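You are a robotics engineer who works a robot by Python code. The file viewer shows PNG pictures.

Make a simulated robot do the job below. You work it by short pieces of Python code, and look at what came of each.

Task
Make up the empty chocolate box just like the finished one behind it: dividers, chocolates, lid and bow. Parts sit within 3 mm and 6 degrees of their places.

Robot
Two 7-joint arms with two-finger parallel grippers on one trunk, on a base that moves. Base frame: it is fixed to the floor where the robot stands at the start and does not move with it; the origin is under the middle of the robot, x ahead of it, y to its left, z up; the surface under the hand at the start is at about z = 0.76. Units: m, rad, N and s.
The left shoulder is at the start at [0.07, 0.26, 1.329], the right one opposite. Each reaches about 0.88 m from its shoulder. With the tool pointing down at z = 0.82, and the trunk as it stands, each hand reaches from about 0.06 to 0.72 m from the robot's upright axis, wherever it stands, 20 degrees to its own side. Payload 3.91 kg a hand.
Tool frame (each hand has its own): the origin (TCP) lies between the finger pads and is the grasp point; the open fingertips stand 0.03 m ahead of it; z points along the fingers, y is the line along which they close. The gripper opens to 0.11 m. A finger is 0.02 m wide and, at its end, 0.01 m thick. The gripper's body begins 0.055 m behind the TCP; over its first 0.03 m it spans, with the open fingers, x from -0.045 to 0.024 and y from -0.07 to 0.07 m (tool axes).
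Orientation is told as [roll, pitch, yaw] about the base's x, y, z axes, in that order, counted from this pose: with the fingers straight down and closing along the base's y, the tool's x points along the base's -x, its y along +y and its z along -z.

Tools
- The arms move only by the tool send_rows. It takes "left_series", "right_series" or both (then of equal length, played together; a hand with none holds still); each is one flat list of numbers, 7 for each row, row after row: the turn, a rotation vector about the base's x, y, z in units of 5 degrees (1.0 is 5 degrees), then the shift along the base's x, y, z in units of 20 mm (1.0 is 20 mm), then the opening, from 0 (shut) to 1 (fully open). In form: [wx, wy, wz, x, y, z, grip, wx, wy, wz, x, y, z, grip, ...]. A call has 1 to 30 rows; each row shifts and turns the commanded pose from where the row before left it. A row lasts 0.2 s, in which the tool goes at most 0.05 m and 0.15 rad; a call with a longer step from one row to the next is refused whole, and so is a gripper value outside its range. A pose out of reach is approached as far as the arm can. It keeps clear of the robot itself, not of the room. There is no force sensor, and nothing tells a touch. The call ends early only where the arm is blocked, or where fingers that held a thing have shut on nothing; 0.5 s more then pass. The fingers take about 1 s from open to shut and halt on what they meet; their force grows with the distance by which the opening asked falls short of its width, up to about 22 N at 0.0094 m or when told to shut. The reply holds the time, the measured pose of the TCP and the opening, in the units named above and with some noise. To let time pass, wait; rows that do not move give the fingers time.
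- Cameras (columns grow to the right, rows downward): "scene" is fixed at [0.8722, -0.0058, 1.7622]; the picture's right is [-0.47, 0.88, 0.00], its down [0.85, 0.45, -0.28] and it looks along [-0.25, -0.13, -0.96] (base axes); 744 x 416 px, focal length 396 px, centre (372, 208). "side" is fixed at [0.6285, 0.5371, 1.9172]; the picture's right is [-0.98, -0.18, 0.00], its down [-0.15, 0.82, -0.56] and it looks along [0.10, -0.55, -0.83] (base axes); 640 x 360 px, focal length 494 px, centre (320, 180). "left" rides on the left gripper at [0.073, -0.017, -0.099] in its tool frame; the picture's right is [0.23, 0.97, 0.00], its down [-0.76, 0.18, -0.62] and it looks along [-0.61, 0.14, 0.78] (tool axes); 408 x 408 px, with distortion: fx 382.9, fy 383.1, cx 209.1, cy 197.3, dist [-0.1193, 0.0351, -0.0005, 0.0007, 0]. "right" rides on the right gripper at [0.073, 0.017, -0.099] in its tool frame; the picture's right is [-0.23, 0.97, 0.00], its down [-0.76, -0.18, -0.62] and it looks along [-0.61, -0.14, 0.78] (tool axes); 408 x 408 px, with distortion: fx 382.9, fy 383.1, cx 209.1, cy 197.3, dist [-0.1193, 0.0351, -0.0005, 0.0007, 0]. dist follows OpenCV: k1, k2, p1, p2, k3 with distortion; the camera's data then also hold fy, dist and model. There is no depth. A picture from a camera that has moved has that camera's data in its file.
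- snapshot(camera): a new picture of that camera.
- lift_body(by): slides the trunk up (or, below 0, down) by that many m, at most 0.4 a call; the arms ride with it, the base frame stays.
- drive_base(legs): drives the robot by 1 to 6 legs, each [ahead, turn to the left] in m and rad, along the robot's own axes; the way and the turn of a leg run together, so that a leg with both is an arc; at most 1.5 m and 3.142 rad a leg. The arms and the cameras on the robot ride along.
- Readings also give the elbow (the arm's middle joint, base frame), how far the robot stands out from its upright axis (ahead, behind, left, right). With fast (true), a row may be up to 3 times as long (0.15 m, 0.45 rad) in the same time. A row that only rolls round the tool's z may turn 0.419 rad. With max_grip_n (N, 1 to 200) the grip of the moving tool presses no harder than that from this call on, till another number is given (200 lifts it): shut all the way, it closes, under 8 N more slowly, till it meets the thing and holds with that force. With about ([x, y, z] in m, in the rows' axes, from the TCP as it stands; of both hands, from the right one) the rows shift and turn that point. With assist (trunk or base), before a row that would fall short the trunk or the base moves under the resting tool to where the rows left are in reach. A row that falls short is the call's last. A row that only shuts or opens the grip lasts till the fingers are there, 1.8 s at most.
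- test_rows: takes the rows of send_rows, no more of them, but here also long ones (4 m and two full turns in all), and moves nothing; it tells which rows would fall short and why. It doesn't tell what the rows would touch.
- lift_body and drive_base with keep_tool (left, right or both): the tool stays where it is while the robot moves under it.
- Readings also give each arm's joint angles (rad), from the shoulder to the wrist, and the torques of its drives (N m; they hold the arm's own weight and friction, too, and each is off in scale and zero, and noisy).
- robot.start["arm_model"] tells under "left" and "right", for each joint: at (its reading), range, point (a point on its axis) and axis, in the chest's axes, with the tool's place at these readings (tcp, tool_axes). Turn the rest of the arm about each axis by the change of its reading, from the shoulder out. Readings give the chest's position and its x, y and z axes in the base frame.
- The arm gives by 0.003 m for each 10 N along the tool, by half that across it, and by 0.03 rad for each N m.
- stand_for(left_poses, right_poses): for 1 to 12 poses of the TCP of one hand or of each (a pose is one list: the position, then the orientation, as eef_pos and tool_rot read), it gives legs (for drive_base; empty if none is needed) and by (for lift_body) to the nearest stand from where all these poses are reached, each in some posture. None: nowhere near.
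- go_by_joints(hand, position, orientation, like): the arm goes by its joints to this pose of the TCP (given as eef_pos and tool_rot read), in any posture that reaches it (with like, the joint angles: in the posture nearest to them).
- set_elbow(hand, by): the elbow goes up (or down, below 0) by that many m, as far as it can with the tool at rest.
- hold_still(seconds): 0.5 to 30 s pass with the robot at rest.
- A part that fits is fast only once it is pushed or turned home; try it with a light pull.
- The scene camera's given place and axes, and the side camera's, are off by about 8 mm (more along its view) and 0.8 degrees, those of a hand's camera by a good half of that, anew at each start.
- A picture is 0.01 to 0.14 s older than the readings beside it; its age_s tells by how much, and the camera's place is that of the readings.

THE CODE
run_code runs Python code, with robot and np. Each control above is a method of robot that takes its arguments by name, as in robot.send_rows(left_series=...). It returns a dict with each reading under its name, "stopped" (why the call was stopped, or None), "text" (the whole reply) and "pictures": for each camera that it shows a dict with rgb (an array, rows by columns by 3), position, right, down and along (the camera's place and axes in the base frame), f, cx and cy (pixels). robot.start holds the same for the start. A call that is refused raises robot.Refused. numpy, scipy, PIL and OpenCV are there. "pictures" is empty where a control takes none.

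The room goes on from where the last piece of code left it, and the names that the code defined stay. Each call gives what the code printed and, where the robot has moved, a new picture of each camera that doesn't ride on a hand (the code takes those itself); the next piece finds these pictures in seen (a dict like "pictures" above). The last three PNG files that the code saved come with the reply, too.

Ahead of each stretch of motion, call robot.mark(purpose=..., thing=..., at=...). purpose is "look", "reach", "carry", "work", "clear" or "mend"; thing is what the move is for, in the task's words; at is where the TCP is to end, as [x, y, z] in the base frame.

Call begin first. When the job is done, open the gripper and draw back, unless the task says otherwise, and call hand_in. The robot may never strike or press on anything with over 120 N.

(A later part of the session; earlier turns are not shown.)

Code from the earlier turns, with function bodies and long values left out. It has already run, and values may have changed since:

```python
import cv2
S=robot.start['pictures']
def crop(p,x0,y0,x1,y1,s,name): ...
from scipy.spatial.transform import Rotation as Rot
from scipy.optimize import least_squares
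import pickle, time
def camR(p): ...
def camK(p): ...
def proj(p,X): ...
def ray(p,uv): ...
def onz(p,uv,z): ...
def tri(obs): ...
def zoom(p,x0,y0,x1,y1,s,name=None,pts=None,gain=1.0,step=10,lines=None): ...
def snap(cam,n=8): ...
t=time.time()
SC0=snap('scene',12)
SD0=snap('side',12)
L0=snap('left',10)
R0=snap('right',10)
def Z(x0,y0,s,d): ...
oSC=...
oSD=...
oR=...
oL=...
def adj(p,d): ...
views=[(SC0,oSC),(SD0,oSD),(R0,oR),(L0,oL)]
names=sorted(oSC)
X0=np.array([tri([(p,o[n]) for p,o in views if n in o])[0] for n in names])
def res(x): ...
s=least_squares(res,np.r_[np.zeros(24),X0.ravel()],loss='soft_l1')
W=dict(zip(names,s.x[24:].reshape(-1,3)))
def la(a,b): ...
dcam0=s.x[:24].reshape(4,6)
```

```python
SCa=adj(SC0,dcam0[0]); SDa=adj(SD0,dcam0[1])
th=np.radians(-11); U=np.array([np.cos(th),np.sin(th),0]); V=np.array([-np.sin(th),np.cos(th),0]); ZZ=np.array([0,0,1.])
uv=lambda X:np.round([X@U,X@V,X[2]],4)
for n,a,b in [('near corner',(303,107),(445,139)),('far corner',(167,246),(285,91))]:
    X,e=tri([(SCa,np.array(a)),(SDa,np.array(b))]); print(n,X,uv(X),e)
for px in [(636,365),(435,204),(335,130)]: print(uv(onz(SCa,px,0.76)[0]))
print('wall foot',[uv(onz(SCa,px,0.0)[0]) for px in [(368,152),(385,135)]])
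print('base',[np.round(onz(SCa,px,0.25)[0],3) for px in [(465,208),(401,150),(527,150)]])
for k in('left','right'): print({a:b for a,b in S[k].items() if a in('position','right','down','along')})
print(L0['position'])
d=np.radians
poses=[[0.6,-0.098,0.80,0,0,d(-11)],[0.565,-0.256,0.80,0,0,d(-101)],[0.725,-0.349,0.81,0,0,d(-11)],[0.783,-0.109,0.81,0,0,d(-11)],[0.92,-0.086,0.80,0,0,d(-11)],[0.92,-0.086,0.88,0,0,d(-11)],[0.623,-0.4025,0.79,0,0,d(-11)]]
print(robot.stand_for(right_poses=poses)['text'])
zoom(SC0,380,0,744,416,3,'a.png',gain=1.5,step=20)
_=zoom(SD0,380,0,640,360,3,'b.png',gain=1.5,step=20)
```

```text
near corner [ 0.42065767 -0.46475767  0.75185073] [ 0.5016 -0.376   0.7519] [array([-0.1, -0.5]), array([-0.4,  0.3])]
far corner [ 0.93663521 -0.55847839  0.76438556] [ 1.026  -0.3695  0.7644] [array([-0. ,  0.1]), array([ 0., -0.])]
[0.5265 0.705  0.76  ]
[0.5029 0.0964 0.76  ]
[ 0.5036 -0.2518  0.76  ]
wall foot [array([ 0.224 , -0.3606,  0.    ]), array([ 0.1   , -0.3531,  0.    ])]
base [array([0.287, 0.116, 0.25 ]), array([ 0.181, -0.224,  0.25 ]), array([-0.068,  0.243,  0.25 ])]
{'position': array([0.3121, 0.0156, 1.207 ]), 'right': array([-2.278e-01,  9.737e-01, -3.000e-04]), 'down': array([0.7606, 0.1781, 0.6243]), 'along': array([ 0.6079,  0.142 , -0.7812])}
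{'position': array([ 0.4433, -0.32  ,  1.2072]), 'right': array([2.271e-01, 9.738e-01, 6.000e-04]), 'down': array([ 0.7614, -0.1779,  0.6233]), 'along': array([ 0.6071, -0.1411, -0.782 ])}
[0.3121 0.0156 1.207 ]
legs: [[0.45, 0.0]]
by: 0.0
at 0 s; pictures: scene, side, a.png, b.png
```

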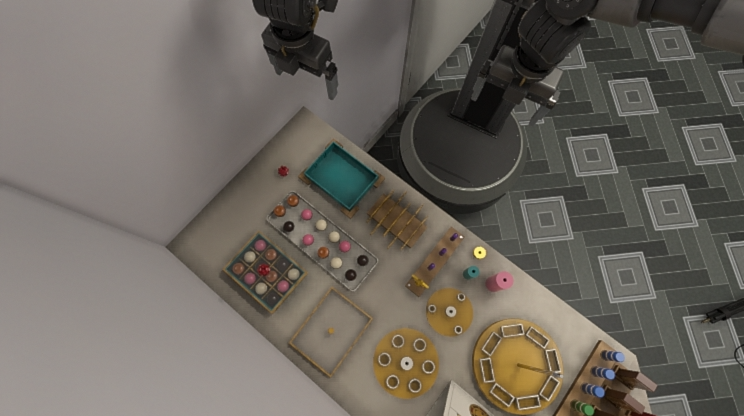

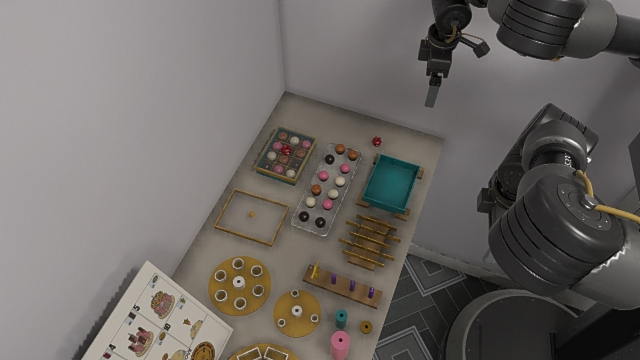

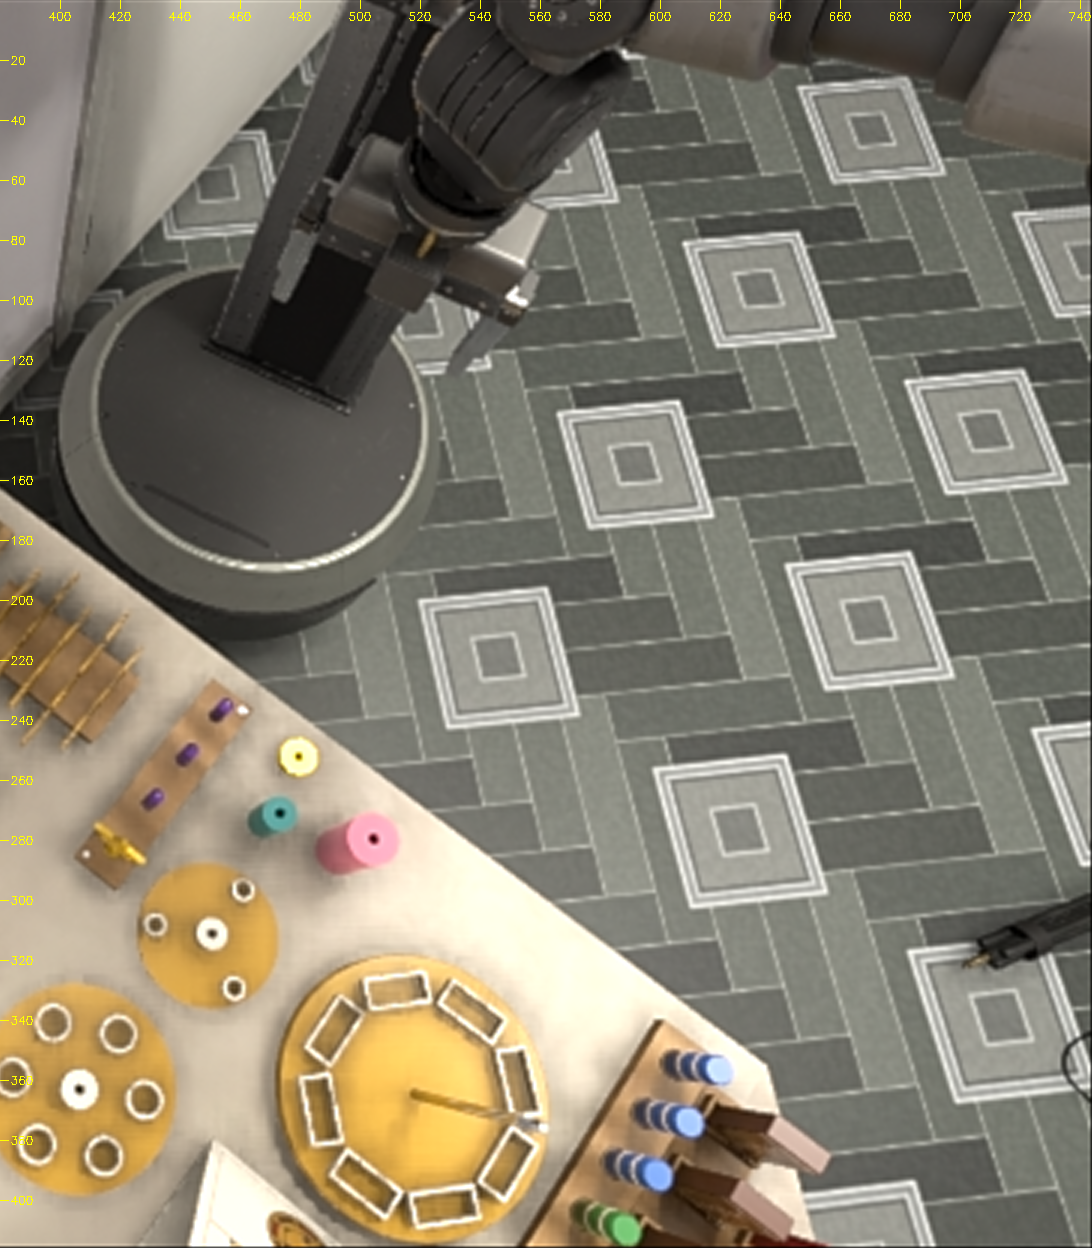

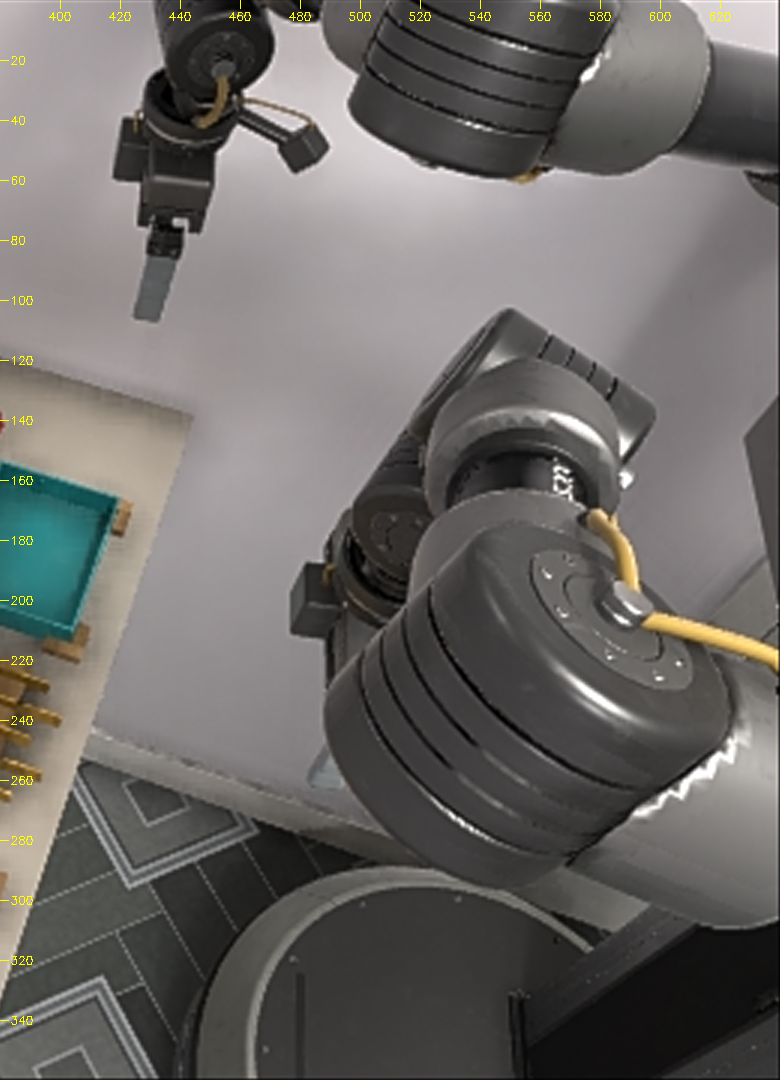

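```python
AM=robot.start['arm_model']
def fk(q,hand='right'):
    m=AM[hand]; R=np.eye(3); t=np.zeros(3); pts=[]
    for i in range(7):
        p=np.array(m['point'][i]); a=np.array(m['axis'][i]); a=a/np.linalg.norm(a)
        pts.append(R@p+t)
        Ri=cv2.Rodrigues(a*(q[i]-m['at'][i]))[0]
        t=R@(p-Ri@p)+t; R=R@Ri
    return R@np.array(m['tcp'])+t, R@np.array(m['tool_axes']).T, np.array(pts)
RT0=np.diag([-1.,1,-1])
def Rz(a): return Rot.from_euler('z',a,degrees=True).as_matrix()
def ik(P,R,chest,hd,q0,hand='right',w=0.003):
    Rc=Rz(hd); Pl=Rc.T@(np.array(P)-chest); Rl=Rc.T@R; rg=np.array(AM[hand]['range'])
    def f(q):
        p,r,_=fk(q,hand); return np.r_[p-Pl,0.3*cv2.Rodrigues(r@Rl.T)[0].ravel(),w*(q-q0)]
    s=least_squares(f,np.clip(q0,rg[:,0]+.021,rg[:,1]-.021),bounds=(rg[:,0]+.02,rg[:,1]-.02))
    pts=fk(s.x,hand)[2]@Rc.T+chest
    return s.x,np.linalg.norm(s.fun[:6]),pts
tg=[('rack',[0.6,-0.098,0.80],-11),('rack4',[0.614,-0.017,0.80],-11),('boxL',[0.565,-0.256,0.80],-101),('boxS',[0.565,-0.256,0.80],-11),('cell',[0.52,-0.305,0.81],-11),('B0',[0.725,-0.349,0.81],-11),('B5',[0.783,-0.109,0.81],-11),('lid',[0.92,-0.086,0.80],-11),('bow',[0.623,-0.4025,0.79],-11)]
def stand(a,t):
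    t=np.radians(t); return np.array([a*np.sin(t)/t,a*(1-np.cos(t))/t,0]) if t else np.array([a,0,0])
for a,t,dz in [(0,0,0),(0.25,15,0),(0.3,20,0),(0.28,30,0),(0.33,30,0),(0.25,20,-0.08)]:
    ch=stand(a,t)+[0,0,1.329+dz]; print('---',a,t,dz,uv(ch),'shoulder',uv(ch+Rz(t)@[0.07,-0.26,0]))
    q=np.array(AM['right']['at'])
    for n,P,y in tg:
        q,e,pts=ik(P,Rz(y)@RT0,ch,t,q); print(n,round(e,4),np.round(q,2),uv(pts[3]))
```

```text
--- 0 0 0 [0.    0.    1.329] shoulder [ 0.1183 -0.2419  1.329 ]
rack 0.0073 [ 1.31 -0.38  2.55  0.71  0.57  0.52 -2.12] [ 0.4269 -0.055   1.2114]
rack4 0.0057 [ 1.14 -0.37  2.55  0.24  0.58  0.8  -1.92] [ 0.4046 -0.0626  1.1563]
boxL 0.0001 [ 1.43 -0.25  2.55  1.17  0.57  0.2  -0.91] [ 0.4602 -0.0966  1.2516]
boxS 0.0001 [ 1.29 -0.36  2.12  1.1   0.88  0.04 -2.21] [ 0.4362 -0.0693  1.2143]
cell 0.0 [ 1.31 -0.36  2.09  1.35  0.93 -0.11 -2.39] [ 0.4375 -0.0688  1.2191]
B0 0.0573 [ 1.23  0.11  2.55  0.28  0.69  0.64 -2.3 ] [ 0.467  -0.233   1.1796]
B5 0.1055 [ 1.23 -0.21  2.55  0.23  0.54  0.69 -2.09] [ 0.4431 -0.1162  1.1783]
lid 0.2191 [ 1.24 -0.22  2.55  0.2   0.42  0.61 -2.15] [ 0.4449 -0.1134  1.1848]
bow 0.0002 [ 1.17  0.21  2.55  0.31  0.79  0.6  -2.36] [ 0.4574 -0.2739  1.1618]
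--- 0.25 15 0 [0.2364 0.0791 1.329 ] shoulder [ 0.4133 -0.1239  1.329 ]
rack 0.0486 [ 1.35 -0.38  2.55  2.02  0.75 -0.59 -2.63] [0.6674 0.1386 1.2268]
rack4 0.1007 [ 1.37 -0.38  2.55  1.86  0.82 -0.44 -2.56] [0.6693 0.1395 1.2339]
boxL 0.0001 [ 1.25 -0.06  2.55  2.13  0.79 -0.76 -1.46] [0.7263 0.0365 1.1866]
boxS 0.0002 [ 1.17 -0.17  2.39  2.12  0.95 -0.78 -2.98] [0.6984 0.0635 1.163 ]
cell 0.025 [ 0.79 -0.29  1.92  2.12  1.45 -0.92 -2.98] [0.6077 0.0608 1.0605]
B0 0.0001 [ 1.   -0.07  1.73  1.59  1.37 -0.57 -2.62] [0.6992 0.0129 1.1205]
B5 0.0001 [ 1.43 -0.38  2.39  1.55  0.7  -0.11 -2.29] [0.6769 0.1395 1.2576]
lid 0.0001 [ 1.34 -0.1   2.52  0.8   0.64  0.41 -2.14] [0.7303 0.0533 1.2194]
bow 0.0004 [ 0.97  0.08  1.99  1.74  1.32 -0.65 -2.98] [ 0.7094 -0.0448  1.1053]
--- 0.3 20 0 [0.2787 0.107  1.329 ] shoulder [ 0.4726 -0.0798  1.329 ]
rack 0.0275 [ 1.24 -0.38  2.55  2.18  0.78 -0.83 -2.66] [0.6912 0.1968 1.1889]
rack4 0.0801 [ 1.3  -0.38  2.55  2.1   0.88 -0.71 -2.68] [0.6977 0.2007 1.2084]
boxL 0.0001 [ 1.07  0.12  2.55  2.2   1.09 -0.92 -1.81] [0.7752 0.0272 1.1267]
boxS 0.0194 [ 0.76 -0.28  2.01  2.15  1.45 -0.99 -2.98] [0.6444 0.1137 1.0515]
cell 0.0471 [ 0.63 -0.24  2.01  2.13  1.45 -1.1  -2.98] [0.6208 0.0802 1.0185]
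B0 0.0 [ 0.95  0.06  1.86  1.74  1.45 -0.65 -2.88] [0.7578 0.0285 1.1035]
B5 0.0001 [ 1.35 -0.38  2.28  1.79  0.82 -0.35 -2.37] [0.7087 0.2007 1.2317]
lid 0.0001 [ 1.35 -0.19  2.28  1.21  0.8   0.04 -2.15] [0.7588 0.1481 1.2287]
bow 0.0225 [ 0.75  0.14  1.96  1.74  1.45 -0.82 -2.98] [ 0.7234 -0.0255  1.0494]
--- 0.28 30 0 [0.2488 0.1213 1.329 ] shoulder [ 0.4722 -0.029   1.329 ]
rack 0.0001 [ 1.08 -0.36  2.35  2.2   0.99 -0.91 -2.61] [0.6319 0.2582 1.1393]
rack4 0.025 [ 1.28 -0.38  2.55  2.14  0.74 -0.76 -2.44] [0.6431 0.2847 1.2011]
boxL 0.0 [ 0.93  0.36  2.55  2.14  1.33 -0.87 -1.98] [0.7685 0.0306 1.0995]
boxS 0.0346 [ 0.71 -0.07  2.13  2.07  1.45 -1.   -2.98] [0.6507 0.1251 1.0317]
cell 0.0588 [ 0.57 -0.03  2.15  2.02  1.45 -1.11 -2.98] [0.6247 0.0846 1.0006]
B0 0.0 [ 0.9   0.34  2.01  1.65  1.45 -0.63 -2.95] [0.7723 0.0291 1.1041]
B5 0.0001 [ 1.13 -0.24  1.95  1.79  1.19 -0.52 -2.38] [0.6821 0.2369 1.158 ]
lid 0.0001 [ 1.19 -0.05  1.94  1.22  1.08 -0.22 -2.03] [0.7413 0.1926 1.179 ]
bow 0.0251 [ 0.65  0.38  2.12  1.6   1.45 -0.82 -2.98] [ 0.7257 -0.0272  1.0466]
--- 0.33 30 0 [0.2932 0.143  1.329 ] shoulder [ 0.5166 -0.0073  1.329 ]
rack 0.0001 [ 0.98 -0.35  2.39  2.27  1.08 -1.06 -2.74] [0.6632 0.2646 1.1086]
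rack4 0.0312 [ 1.18 -0.38  2.55  2.23  0.85 -0.93 -2.57] [0.6768 0.297  1.1688]
boxL 0.0153 [ 0.79  0.33  2.55  2.13  1.45 -0.93 -2.04] [0.7828 0.0408 1.0628]
boxS 0.0457 [ 0.6  -0.11  2.17  2.08  1.45 -1.14 -2.98] [0.6565 0.1345 1.006 ]
cell 0.0656 [ 0.43 -0.07  2.18  2.01  1.45 -1.27 -2.98] [0.6227 0.0877 0.9772]
B0 0.0181 [ 0.83  0.33  2.05  1.7   1.45 -0.7  -2.98] [0.8012 0.0412 1.0826]
B5 0.0001 [ 1.08 -0.27  1.97  1.93  1.24 -0.63 -2.51] [0.7128 0.2581 1.1418]
lid 0.0001 [ 1.16 -0.13  1.91  1.44  1.12 -0.35 -2.15] [0.7625 0.2328 1.1682]
bow 0.0389 [ 0.53  0.35  2.15  1.6   1.45 -0.93 -2.98] [ 0.7389 -0.0199  1.0216]
--- 0.25 20 -0.08 [0.2322 0.0891 1.249 ] shoulder [ 0.4261 -0.0977  1.249 ]
rack 0.0188 [ 1.52 -0.38  2.55  2.33  0.81 -0.66 -2.75] [0.6667 0.1922 1.2042]
rack4 0.0739 [ 1.56 -0.38  2.55  2.24  0.91 -0.55 -2.74] [0.6682 0.1931 1.2208]
boxL 0.0 [ 1.35  0.17  2.45  2.4   1.1  -0.75 -1.95] [0.7741 0.0116 1.1444]
boxS 0.045 [ 1.4  -0.04  2.55  2.35  0.71 -0.76 -2.98] [0.744  0.0889 1.1591]
cell 0.0782 [ 1.29  0.    2.55  2.38  0.68 -0.88 -2.98] [0.7413 0.0698 1.1203]
B0 0.0011 [ 1.21  0.09  1.84  1.84  1.45 -0.41 -2.98] [0.7564 0.0261 1.1091]
B5 0.0001 [ 1.54 -0.38  2.22  1.82  0.93 -0.19 -2.42] [0.6735 0.1884 1.2179]
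lid 0.0001 [ 1.51 -0.16  2.27  1.18  0.88  0.19 -2.14] [0.7294 0.1262 1.2055]
bow 0.0492 [ 0.99  0.14  1.87  1.85  1.45 -0.56 -2.98] [ 0.7298 -0.0112  1.0386]
at 0 s; pictures: none, as the robot has not moved
```

```python
rg=np.array(AM['right']['range'])
def ikm(P,chest,hd,q0):
    Rc=Rz(hd); Pl=Rc.T@(np.array(P)-chest)
    def f(q6):
        q=np.r_[q6,0]; p,r,_=fk(q); m=np.minimum(q-rg[:,0],rg[:,1]-q)[:6]; m[3]=min(q[3]-0.35,rg[3,1]-q[3])
        return np.r_[p-Pl,0.3*r[:2,2],0.003*np.exp(-m/0.15)]
    s=least_squares(f,q0,method='lm'); q=np.r_[s.x,0]; m=np.minimum(q-rg[:,0],rg[:,1]-q)[:6]; m[3]=min(q[3]-0.35,rg[3,1]-q[3])
    p,r,pts=fk(q); r=Rc@r@RT0
    return s.x,m.min()-50*np.linalg.norm(s.fun[:5]),pts@Rc.T+chest,np.degrees(np.arctan2(r[1,0],r[0,0]))
out=[]
t0=time.time()
for a in (0.18,0.22,0.26,0.30):
  for t in (25,35,45,55):
    for dz in (-0.06,0,0.06):
        ch=stand(a,t)+[0,0,1.329+dz]
        ms=[ikm(P,ch,t,np.array([1.2,0,2.2,1.6,1.0,-0.4]))[1] for n,P,y in tg if n not in('boxL','rack')]
        out.append((min(ms),a,t,dz,np.round(ms,2)))
out.sort(key=lambda x:-x[0])
for o in out[:12]: print(o)
print(time.time()-t0)
r=robot.test_rows(right_series=[0,0,0,0,0,-1,1]); print(r.keys(), r['text'])
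```

```text
(np.float64(0.06585819608508112), 0.18, 35, -0.06, array([0.07, 0.19, 0.1 , 0.37, 0.41, 0.42, 0.26]))
(np.float64(0.06128845739704034), 0.18, 35, 0, array([0.06, 0.2 , 0.09, 0.34, 0.41, 0.31, 0.24]))
(np.float64(0.035787234355085164), 0.22, 35, 0.06, array([0.04, 0.23, 0.1 , 0.32, 0.38, 0.31, 0.24]))
(np.float64(0.02605743979053027), 0.18, 45, 0.06, array([0.2 , 0.16, 0.03, 0.26, 0.42, 0.07, 0.19]))
(np.float64(0.001784651033539645), 0.26, 35, 0.06, array([0.  , 0.16, 0.01, 0.29, 0.35, 0.49, 0.19]))
(np.float64(-0.00892850193740296), 0.22, 35, -0.06, array([ 0.05,  0.1 , -0.01,  0.34,  0.4 ,  0.44,  0.21]))
(np.float64(-0.015439993509839961), 0.22, 35, 0, array([ 0.03,  0.12, -0.02,  0.31,  0.39,  0.45,  0.19]))
(np.float64(-0.06730934240609279), 0.22, 45, 0.06, array([ 0.17,  0.09, -0.07,  0.22,  0.4 ,  0.42,  0.51]))
(np.float64(-0.07571126078625838), 0.18, 45, -0.06, array([ 0.27,  0.08, -0.08,  0.29,  0.4 ,  0.41,  0.1 ]))
(np.float64(-0.0927206457216316), 0.18, 45, 0, array([ 0.22,  0.07, -0.09,  0.24,  0.4 ,  0.41,  0.1 ]))
(np.float64(-0.10199631340092266), 0.18, 25, 0, array([-0.1 ,  0.31,  0.22,  0.41,  0.24, -0.1 ,  0.34]))
(np.float64(-0.11161901782290802), 0.22, 25, 0.06, array([-0.11,  0.32,  0.24,  0.41,  0.23, -0.  ,  0.33]))
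6.727921962738037
dict_keys(['stopped', 'text', 'every row is in reach', 'pictures']) every row is in reach
at 0 s; pictures: scene, side
```

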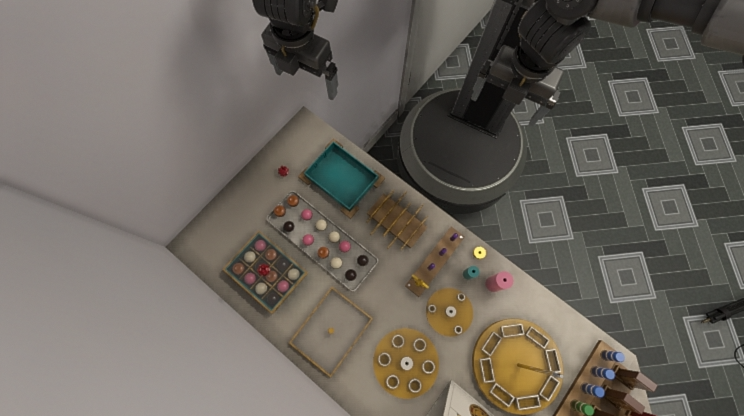

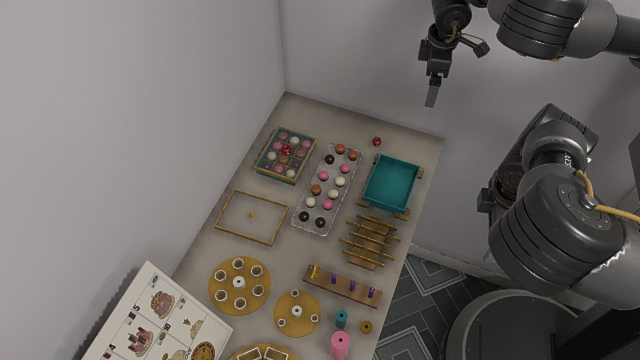

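```python
from scipy.optimize import minimize
def ikm(P,chest,hd,q0,hand='right'):
    Rc=Rz(hd); Pl=Rc.T@(np.array(P)-chest)
    def mg(q):
        m=np.minimum(q-rg[:,0],rg[:,1]-q)[:6]; m[3]=min(q[3]-0.35,rg[3,1]-q[3]); return m
    def f(q6):
        q=np.r_[q6,0]; p,r,_=fk(q,hand)
        return np.r_[p-Pl,0.3*r[:2,2],0.003*np.exp(-mg(q)/0.15)]
    s=least_squares(f,q0,method='lm'); q=np.r_[s.x,0]
    p,r,pts=fk(q,hand); r=Rc@r@RT0
    return s.x,mg(q).min()-50*np.linalg.norm(s.fun[:5]),pts@Rc.T+chest,np.degrees(np.arctan2(r[1,0],r[0,0]))
for hand,q0,x0 in [('right',[1.2,0,2.2,1.6,1.0,-0.4],[0.16,0.08,35,0]),('right',[1.2,0.5,-2.2,1.6,-1.0,-0.4],[0.18,0.1,10,0]),('left',[1.2,0.2,-2.2,1.6,-1.0,-0.4],[0.25,-0.05,-25,-0.05])]:
    def cost(x):
        ch=np.array([x[0],x[1],1.329+x[3]])
        return -min(ikm(P,ch,x[2],np.array(q0),hand)[1] for n,P,y in tg if n not in('boxL','rack','B5'))+10*max(0,x[3]-0.06)+10*max(0,-0.0-ch@V)
    sx=np.array(x0,float)+np.vstack([np.zeros(4),np.diag([0.04,0.04,8,0.04])])
    s=minimize(cost,x0,method='Nelder-Mead',options=dict(initial_simplex=sx,maxfev=90))
    print(hand,s.x,s.fun); ch=np.array([s.x[0],s.x[1],1.329+s.x[3]])
    for n,P,y in tg:
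        q,m,pts,y0=ikm(P,ch,s.x[2],np.array(q0),hand); print(' ',n,np.round(q,2),round(m,2),uv(pts[3]),round(y0))
```

```text
right [ 0.19773511  0.26985087 19.38832307 -0.0870739 ] -0.320251889700986
  rack [ 1.42  0.19  2.22  2.14  1.1  -0.45] 0.34 [0.6931 0.2136 1.1682] 159
  rack4 [ 1.44 -0.08  2.24  2.19  1.07 -0.49] 0.32 [0.6533 0.3074 1.1722] 173
  boxL [ 1.42  0.66  2.22  1.87  1.06 -0.27] 0.35 [0.701  0.0356 1.1816] 146
  boxS [ 1.42  0.66  2.22  1.87  1.06 -0.27] 0.35 [0.701  0.0356 1.1816] 146
  cell [ 1.47  0.87  2.22  1.82  1.03 -0.2 ] 0.34 [ 0.6807 -0.0362  1.2002] 137
  B0 [1.4  0.79 2.19 1.05 1.08 0.13] 0.38 [ 0.6872 -0.0132  1.1819] 179
  B5 [ 1.5   0.18  2.13  1.54  1.02 -0.05] 0.44 [0.6968 0.2186 1.1999] -169
  lid [1.39 0.38 2.23 0.68 1.05 0.33] 0.33 [0.7045 0.1432 1.1629] -139
  bow [1.24 0.94 2.25 1.1  1.12 0.01] 0.32 [ 0.6577 -0.0669  1.158 ] 169
right [ 0.23457732  0.10620287 33.41124465  0.05900237] -0.5820731598423858
  rack [ 0.17  1.08 -1.23  1.97 -0.7  -0.82] 0.54 [ 0.6967 -0.1854  1.1873] 145
  rack4 [ 0.71  0.88 -1.8   1.93 -0.79 -0.78] 0.58 [ 0.752  -0.0655  1.1833] 168
  boxL [-0.09  1.33 -1.43  1.89 -0.05 -0.55] 0.62 [ 0.6896 -0.2501  1.2693] 123
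  boxS [-0.09  1.33 -1.43  1.89 -0.05 -0.55] 0.62 [ 0.6896 -0.2501  1.2693] 123
  cell [-0.17  1.36 -1.6   1.87  0.22 -0.5 ] 0.64 [ 0.6828 -0.2614  1.2814] 118
  B0 [ 0.1   1.41 -1.34  1.44 -0.32 -0.04] 1.07 [ 0.711  -0.2404  1.2985] 122
  B5 [ 0.83  1.1  -1.74  1.58 -0.72 -0.32] 0.75 [ 0.7707 -0.1173  1.2491] 144
  lid [ 1.01  0.83 -1.88  0.93 -0.76  0.09] 0.58 [ 0.7872 -0.0126  1.2322] 135
  bow [-0.12  1.39 -1.52  1.45  0.07 -0.06] 1.03 [ 0.6912 -0.2572  1.2905] 123
left [ 3.07907492e-01 -1.56283025e-02 -6.31595427e+01  6.00875844e-02] -0.445813529426732
  rack [ 0.75  0.61 -1.97  1.99 -0.92 -0.95] 0.52 [0.8376 0.0991 1.1421] 139
  rack4 [ 0.05  0.87 -1.22  2.07 -0.78 -1.12] 0.45 [0.7808 0.2957 1.1233] 179
  boxL [ 1.01  0.25 -2.05  1.66 -0.98 -0.59] 0.48 [ 0.7965 -0.0533  1.178 ] 129
  boxS [ 1.01  0.25 -2.05  1.66 -0.98 -0.59] 0.48 [ 0.7965 -0.0533  1.178 ] 129
  cell [ 1.06  0.08 -2.06  1.53 -1.02 -0.49] 0.45 [ 0.7543 -0.106   1.1908] 124
  B0 [ 1.12  0.39 -1.96  1.28 -0.91 -0.25] 0.55 [ 0.8429 -0.031   1.2207] 156
  B5 [ 0.8   1.   -1.78  1.82 -0.76 -0.58] 0.7 [0.8899 0.2067 1.2233] 172
  lid [ 0.79  1.11 -1.71  1.47 -0.69 -0.24] 0.78 [0.8935 0.2394 1.2469] -169
  bow [ 1.06  0.11 -1.96  1.04 -0.95 -0.23] 0.51 [ 0.7626 -0.1021  1.1945] 152
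at 0 s; pictures: none, as the robot has not moved
```

```python
for x,y,h,dz in [(0.2,0.16,27,0),(0.2,0.2,24,0),(0.21,0.22,22,0),(0.2,0.22,22,-0.07),(0.19,0.18,25,-0.07),(0.22,0.26,20,0),(0.19,0.13,30,0)]:
    ch=np.array([x,y,1.329+dz])
    for up in (0,0.08):
        print(x,y,h,dz,up,np.round([ikm(np.array(P)+[0,0,up],ch,h,np.array([1.2,0,2.2,1.6,1.0,-0.4]))[1] for n,P,_ in tg],2))
b=onz(SCa,(518,365),0.775)[0]; print('pole',b,[ (z,np.round(proj(SCa,[b[0],b[1],z])[0])) for z in (0.9,0.95,1.0,1.05)])
print('card corner',tri([(SCa,np.array([451,381.])),(SDa,np.array([233,330.]))]))
print('tripod',onz(SCa,(700,321),0))
```

```text
0.2 0.16 27 0 0 [0.31 0.14 0.22 0.22 0.14 0.35 0.44 0.35 0.26]
0.2 0.16 27 0 0.08 [0.22 0.17 0.25 0.25 0.23 0.39 0.42 0.42 0.3 ]
0.2 0.2 24 0 0 [0.33 0.18 0.25 0.25 0.18 0.35 0.45 0.22 0.27]
0.2 0.2 24 0 0.08 [0.27 0.22 0.29 0.29 0.27 0.39 0.43 0.42 0.32]
0.21 0.22 22 0 0 [0.33 0.19 0.26 0.26 0.19 0.35 0.45 0.22 0.27]
0.21 0.22 22 0 0.08 [0.28 0.23 0.3  0.3  0.28 0.39 0.43 0.42 0.32]
0.2 0.22 22 -0.07 0 [0.31 0.23 0.3  0.3  0.27 0.38 0.43 0.41 0.31]
0.2 0.22 22 -0.07 0.08 [0.13 0.11 0.36 0.36 0.39 0.46 0.44 0.41 0.46]
0.19 0.18 25 -0.07 0 [0.3  0.18 0.28 0.28 0.25 0.39 0.43 0.41 0.31]
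0.19 0.18 25 -0.07 0.08 [0.09 0.1  0.28 0.28 0.3  0.47 0.44 0.42 0.47]
0.22 0.26 20 0 0 [0.32 0.25 0.26 0.26 0.21 0.33 0.44 0.17 0.27]
0.22 0.26 20 0 0.08 [0.31 0.27 0.31 0.31 0.3  0.38 0.43 0.41 0.31]
0.19 0.13 30 0 0 [0.29 0.12 0.2  0.2  0.11 0.34 0.44 0.36 0.25]
0.19 0.13 30 0 0.08 [0.21 0.15 0.23 0.23 0.19 0.39 0.42 0.42 0.29]
pole [0.78362605 0.33767554 0.775     ] [(0.9, array([540., 371.])), (0.95, array([551., 373.])), (1.0, array([563., 376.])), (1.05, array([577., 380.]))]
card corner (array([0.88724317, 0.21586589, 0.76199539]), [array([ 0. , -0.5]), array([-0.4,  0.1])])
tripod [[0.18139141 1.24024863 0.        ]]
at 0 s; pictures: none, as the robot has not moved
```

```python
robot.mark(purpose='reach',thing='first long divider',at=[0.598,-0.098,0.805])
r=robot.drive_base(legs=[[0.0,1.035],[0.288,-0.599]])
print(r['text']); print(r['pictures'].keys())
last=r
```

```text
time: 5.4
left_eef_pos: [0.5418, 0.3876, 1.1087]
left_tool_rot: [0.0, 0.001, 0.441]
left_opening: 0.1102
left_joint angles: [1.944, 0.054, -1.85, 2.11, -1.161, 0.192, -2.67]
left_joint torques: [17.08, 1.48, 7.19, -3.65, 0.06, 0.01, 0.29]
left_elbow: [0.4875, 0.6042, 1.4606]
right_eef_pos: [0.8203, 0.1087, 1.1089]
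right_tool_rot: [0.002, 0.0, 0.442]
right_opening: 0.11
right_joint angles: [1.927, -0.41, 1.993, 1.82, 1.225, 0.248, -2.957]
right_joint torques: [20.98, 0.46, -5.25, -3.04, -0.03, -0.09, -0.04]
right_elbow: [0.6384, 0.2456, 1.4402]
trunk travel left (down, up): [-0.839, 0.101]
robot x, y, heading: [0.21, 0.1924, 0.438]
stands out: [0.562, 0.284, 0.329, 0.407]
chest position: [0.2084, 0.193, 1.329]
chest axes: [[0.9042, 0.4271, 0.0007], [-0.4271, 0.9042, -0.0006], [-0.0008, 0.0002, 1.0]]
dict_keys([])
at 5 s; pictures: scene, side
```

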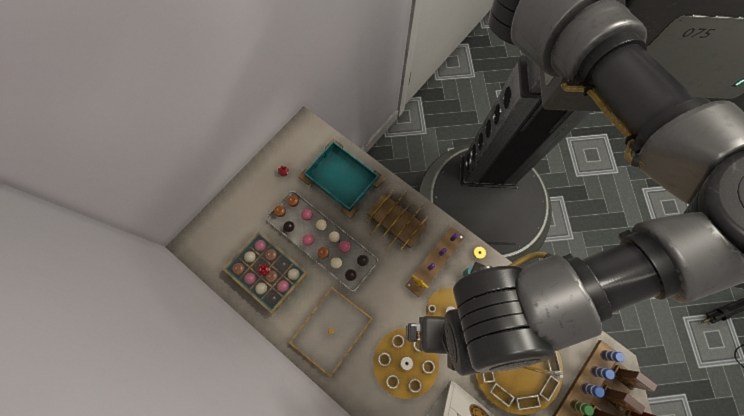

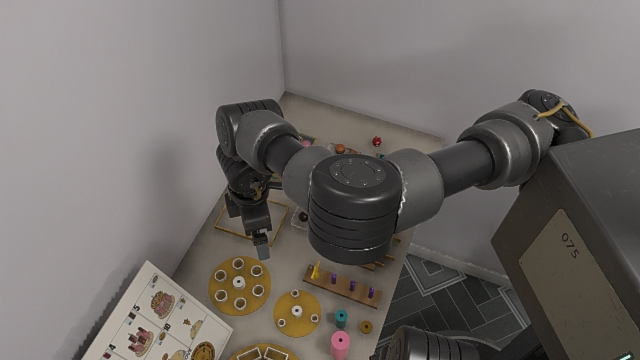

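```python
from scipy.interpolate import PchipInterpolator
def rpyR(rpy): return Rot.from_euler('xyz',rpy)
cmd=dict(p=np.array(last['right_eef_pos'],float),yaw=np.degrees(last['right_tool_rot'][2]),tilt=np.zeros(2),g=0.11)
LOG=[]; PIC={}
def cR(yaw,tilt): return Rot.from_rotvec([np.radians(tilt[0]),np.radians(tilt[1]),0])*Rot.from_euler('z',yaw,degrees=True)
def st(c): return np.r_[c['p'],c['yaw'],c['tilt'],c['g']]
def wp(p=None,yaw=None,g=None,tilt=None,n=None): return dict(p=p,yaw=yaw,g=g,tilt=tilt,n=n)
def plan(wps):
    K=[st(cmd)]; T=[0]
    for w in wps:
        k=K[-1].copy()
        if w['p'] is not None: k[:3]=w['p']
        if w['yaw'] is not None: k[3]=w['yaw']
        if w['tilt'] is not None: k[4:6]=w['tilt']
        if w['g'] is not None: k[6]=w['g']
        n=w['n'] or int(np.ceil(max(np.linalg.norm(k[:3]-K[-1][:3])/0.028,np.linalg.norm(k[3:6]-K[-1][3:6])/7.5,1)))
        K.append(k); T.append(T[-1]+n)
    K=np.array(K); T=np.array(T,float); f=PchipInterpolator(T,K); N=int(T[-1])
    while True:
        Q=f(np.linspace(0,T[-1],N+1)); rows=[]; ok=True
        for a,b in zip(Q[:-1],Q[1:]):
            w=(cR(b[3],b[4:6])*cR(a[3],a[4:6]).inv()).as_rotvec(); dp=b[:3]-a[:3]
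            if np.linalg.norm(w)>0.148 or np.linalg.norm(dp)>0.048: ok=False
            rows.append(np.r_[np.degrees(w)/5,dp/0.02,np.clip(b[6]/0.11,0,1)])
        if ok: return np.array(rows),Q
        N+=1
def note(r,quiet=False):
    global last
    last=r; LOG.append((st(cmd),r))
    e=(rpyR(r['right_tool_rot'])*cR(cmd['yaw'],cmd['tilt']).inv()).as_rotvec()
    if not quiet: print('t',r['time'],'pos',r['right_eef_pos'],'err mm',np.round((r['right_eef_pos']-cmd['p'])*1000,1),'rot err mrad',np.round(e*1000,0),'open',r['right_opening'],'stopped',r['stopped'],'\n   q',r['right_joint angles'],'tau',r['right_joint torques'],'elbow',uv(np.array(r['right_elbow'])),'chest z',r['chest position'][2])
def go(*wps,test=False,**kw):
    rows,Q=plan(wps)
    if test:
        print(len(rows),robot.test_rows(right_series=rows[:30].ravel().tolist())['text']); return
    for i in range(0,len(rows),30):
        r=robot.send_rows(right_series=rows[i:i+30].ravel().tolist(),**kw)
        k=Q[min(i+30,len(rows))]; cmd.update(p=k[:3].copy(),yaw=k[3],tilt=k[4:6].copy(),g=k[6])
        note(r)
        if r['stopped']: print(r['text']); raise RuntimeError('stopped')
    return r
def pic(name,n=8):
    p=snap('right',n); p['cmd']=st(cmd); p['r']={k:v for k,v in last.items() if k!='pictures'}; PIC[name]=p; return p
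def show(p,name,s=3,gain=1.3,**k): zoom(p,0,0,408,300,s,name,gain=gain,step=20,**k)
pic('s0')
w1=wp([0.745,-0.02,1.0],-60); w2=wp([0.655,-0.07,0.925],-103)
go(w1,w2,test=True)
r=go(w1); print(r['pictures'].keys()); show(pic('s1'),'a.png')
```

```text
18 every row is in reach
t 8.3 pos [0.7463, -0.0193, 0.9997] err mm [ 1.3  0.7 -0.3] rot err mrad [-4.  3. -7.] open 0.11 stopped None 
   q [1.773, -0.157, 2.122, 2.122, 1.021, -0.084, -1.963] tau [19.0, -1.04, -4.22, -0.72, -0.06, -0.11, -0.19] elbow [0.6584 0.3103 1.3893] chest z 1.3293
dict_keys([])
at 8 s; pictures: scene, side, a.png
```

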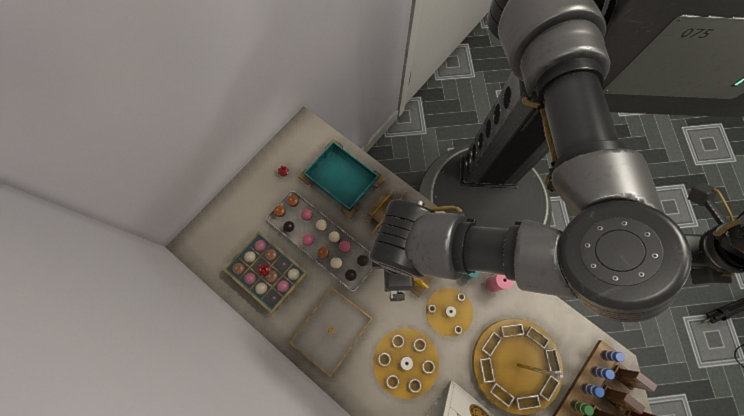

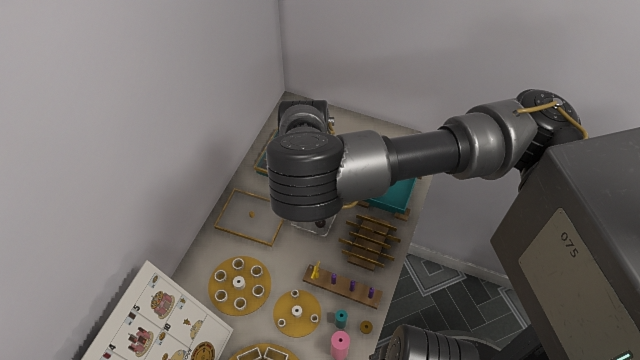

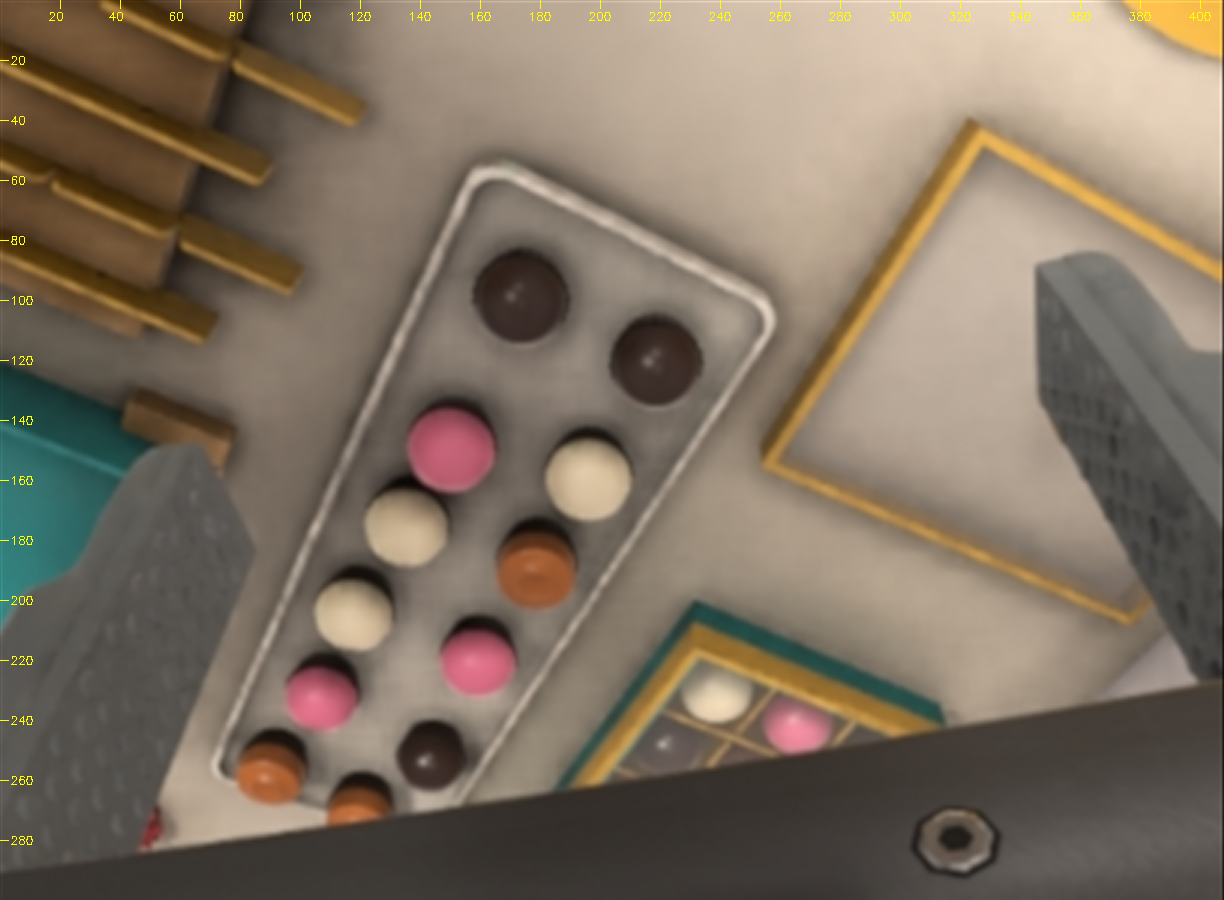

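```python
r=go(wp([0.632,-0.092,0.925],-98)); show(pic('s2'),'a.png',gain=1.5)
```

```text
t 10.2 pos [0.6344, -0.0918, 0.9246] err mm [ 2.4  0.2 -0.4] rot err mrad [-1. -3. -2.] open 0.11 stopped None 
   q [1.531, 0.112, 2.229, 2.32, 1.087, -0.461, -1.747] tau [16.51, 0.15, -3.63, 2.3, -0.1, -0.02, -0.11] elbow [0.7199 0.2263 1.2972] chest z 1.3295
at 10 s; pictures: scene, side, a.png
```

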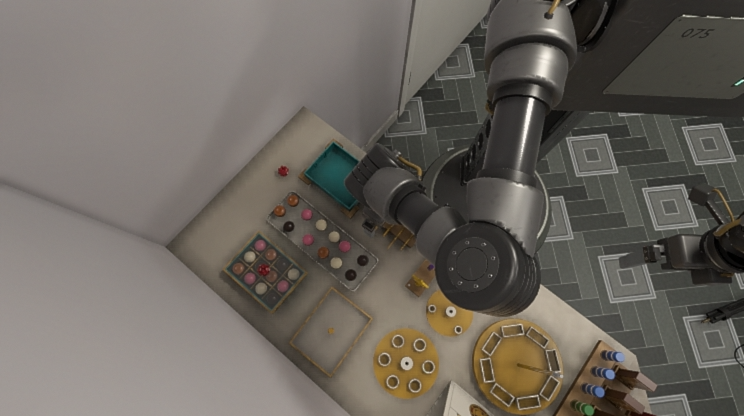

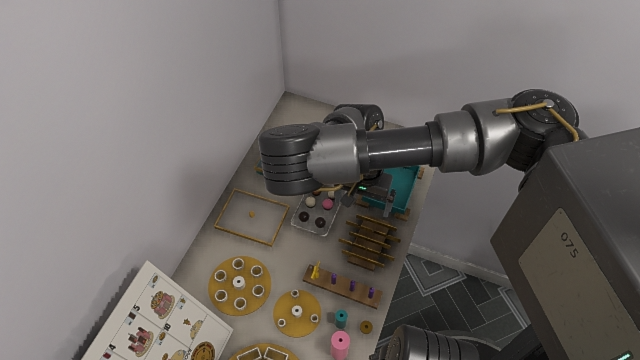

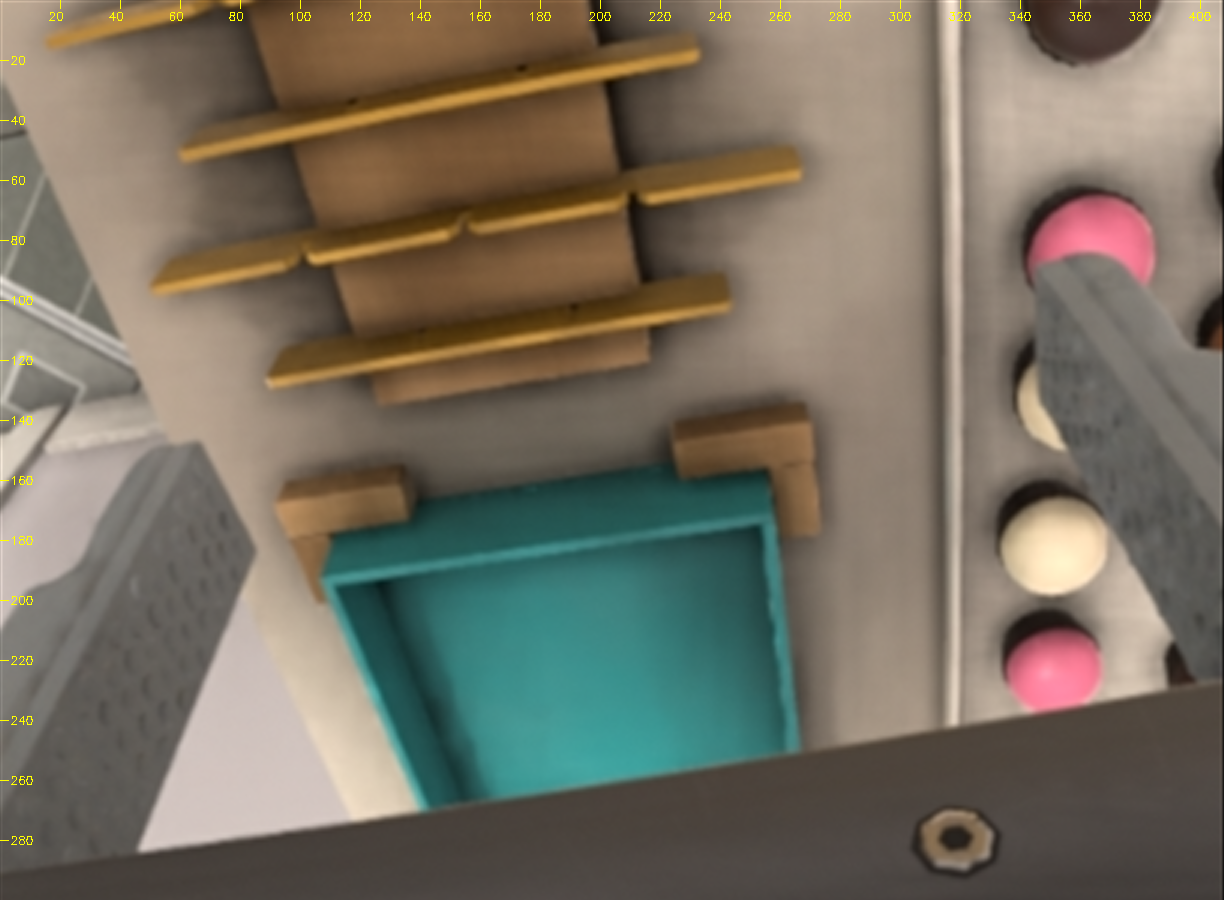

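```python
r=go(wp([0.614,-0.098,0.888],-148,g=0.07)); show(pic('s3'),'a.png',gain=1.5)
r=go(wp([0.597,-0.099,0.848],-191,g=0.018)); show(pic('s4'),'b.png',gain=1.5)
_=zoom(PIC['s2'],40,0,280,140,5,'c.png',gain=1.8)
```

```text
t 12.1 pos [0.6149, -0.0978, 0.8866] err mm [ 0.9  0.2 -1.4] rot err mrad [ 0.  1. -4.] open 0.0701 stopped None 
   q [1.405, 0.126, 2.286, 2.26, 1.105, -0.555, -0.853] tau [15.46, 1.17, -3.29, 3.91, 0.14, -0.04, -0.04] elbow [0.7173 0.2185 1.2461] chest z 1.3298
t 13.6 pos [0.5985, -0.099, 0.8473] err mm [ 1.5  0.  -0.7] rot err mrad [ 1. -0. -5.] open 0.018 stopped None 
   q [1.251, 0.077, 2.297, 2.18, 1.152, -0.649, -0.026] tau [14.3, 1.93, -2.98, 4.01, -0.04, -0.18, -0.08] elbow [0.6908 0.2259 1.1938] chest z 1.33
at 14 s; pictures: scene, side, a.png, b.png, c.png
```

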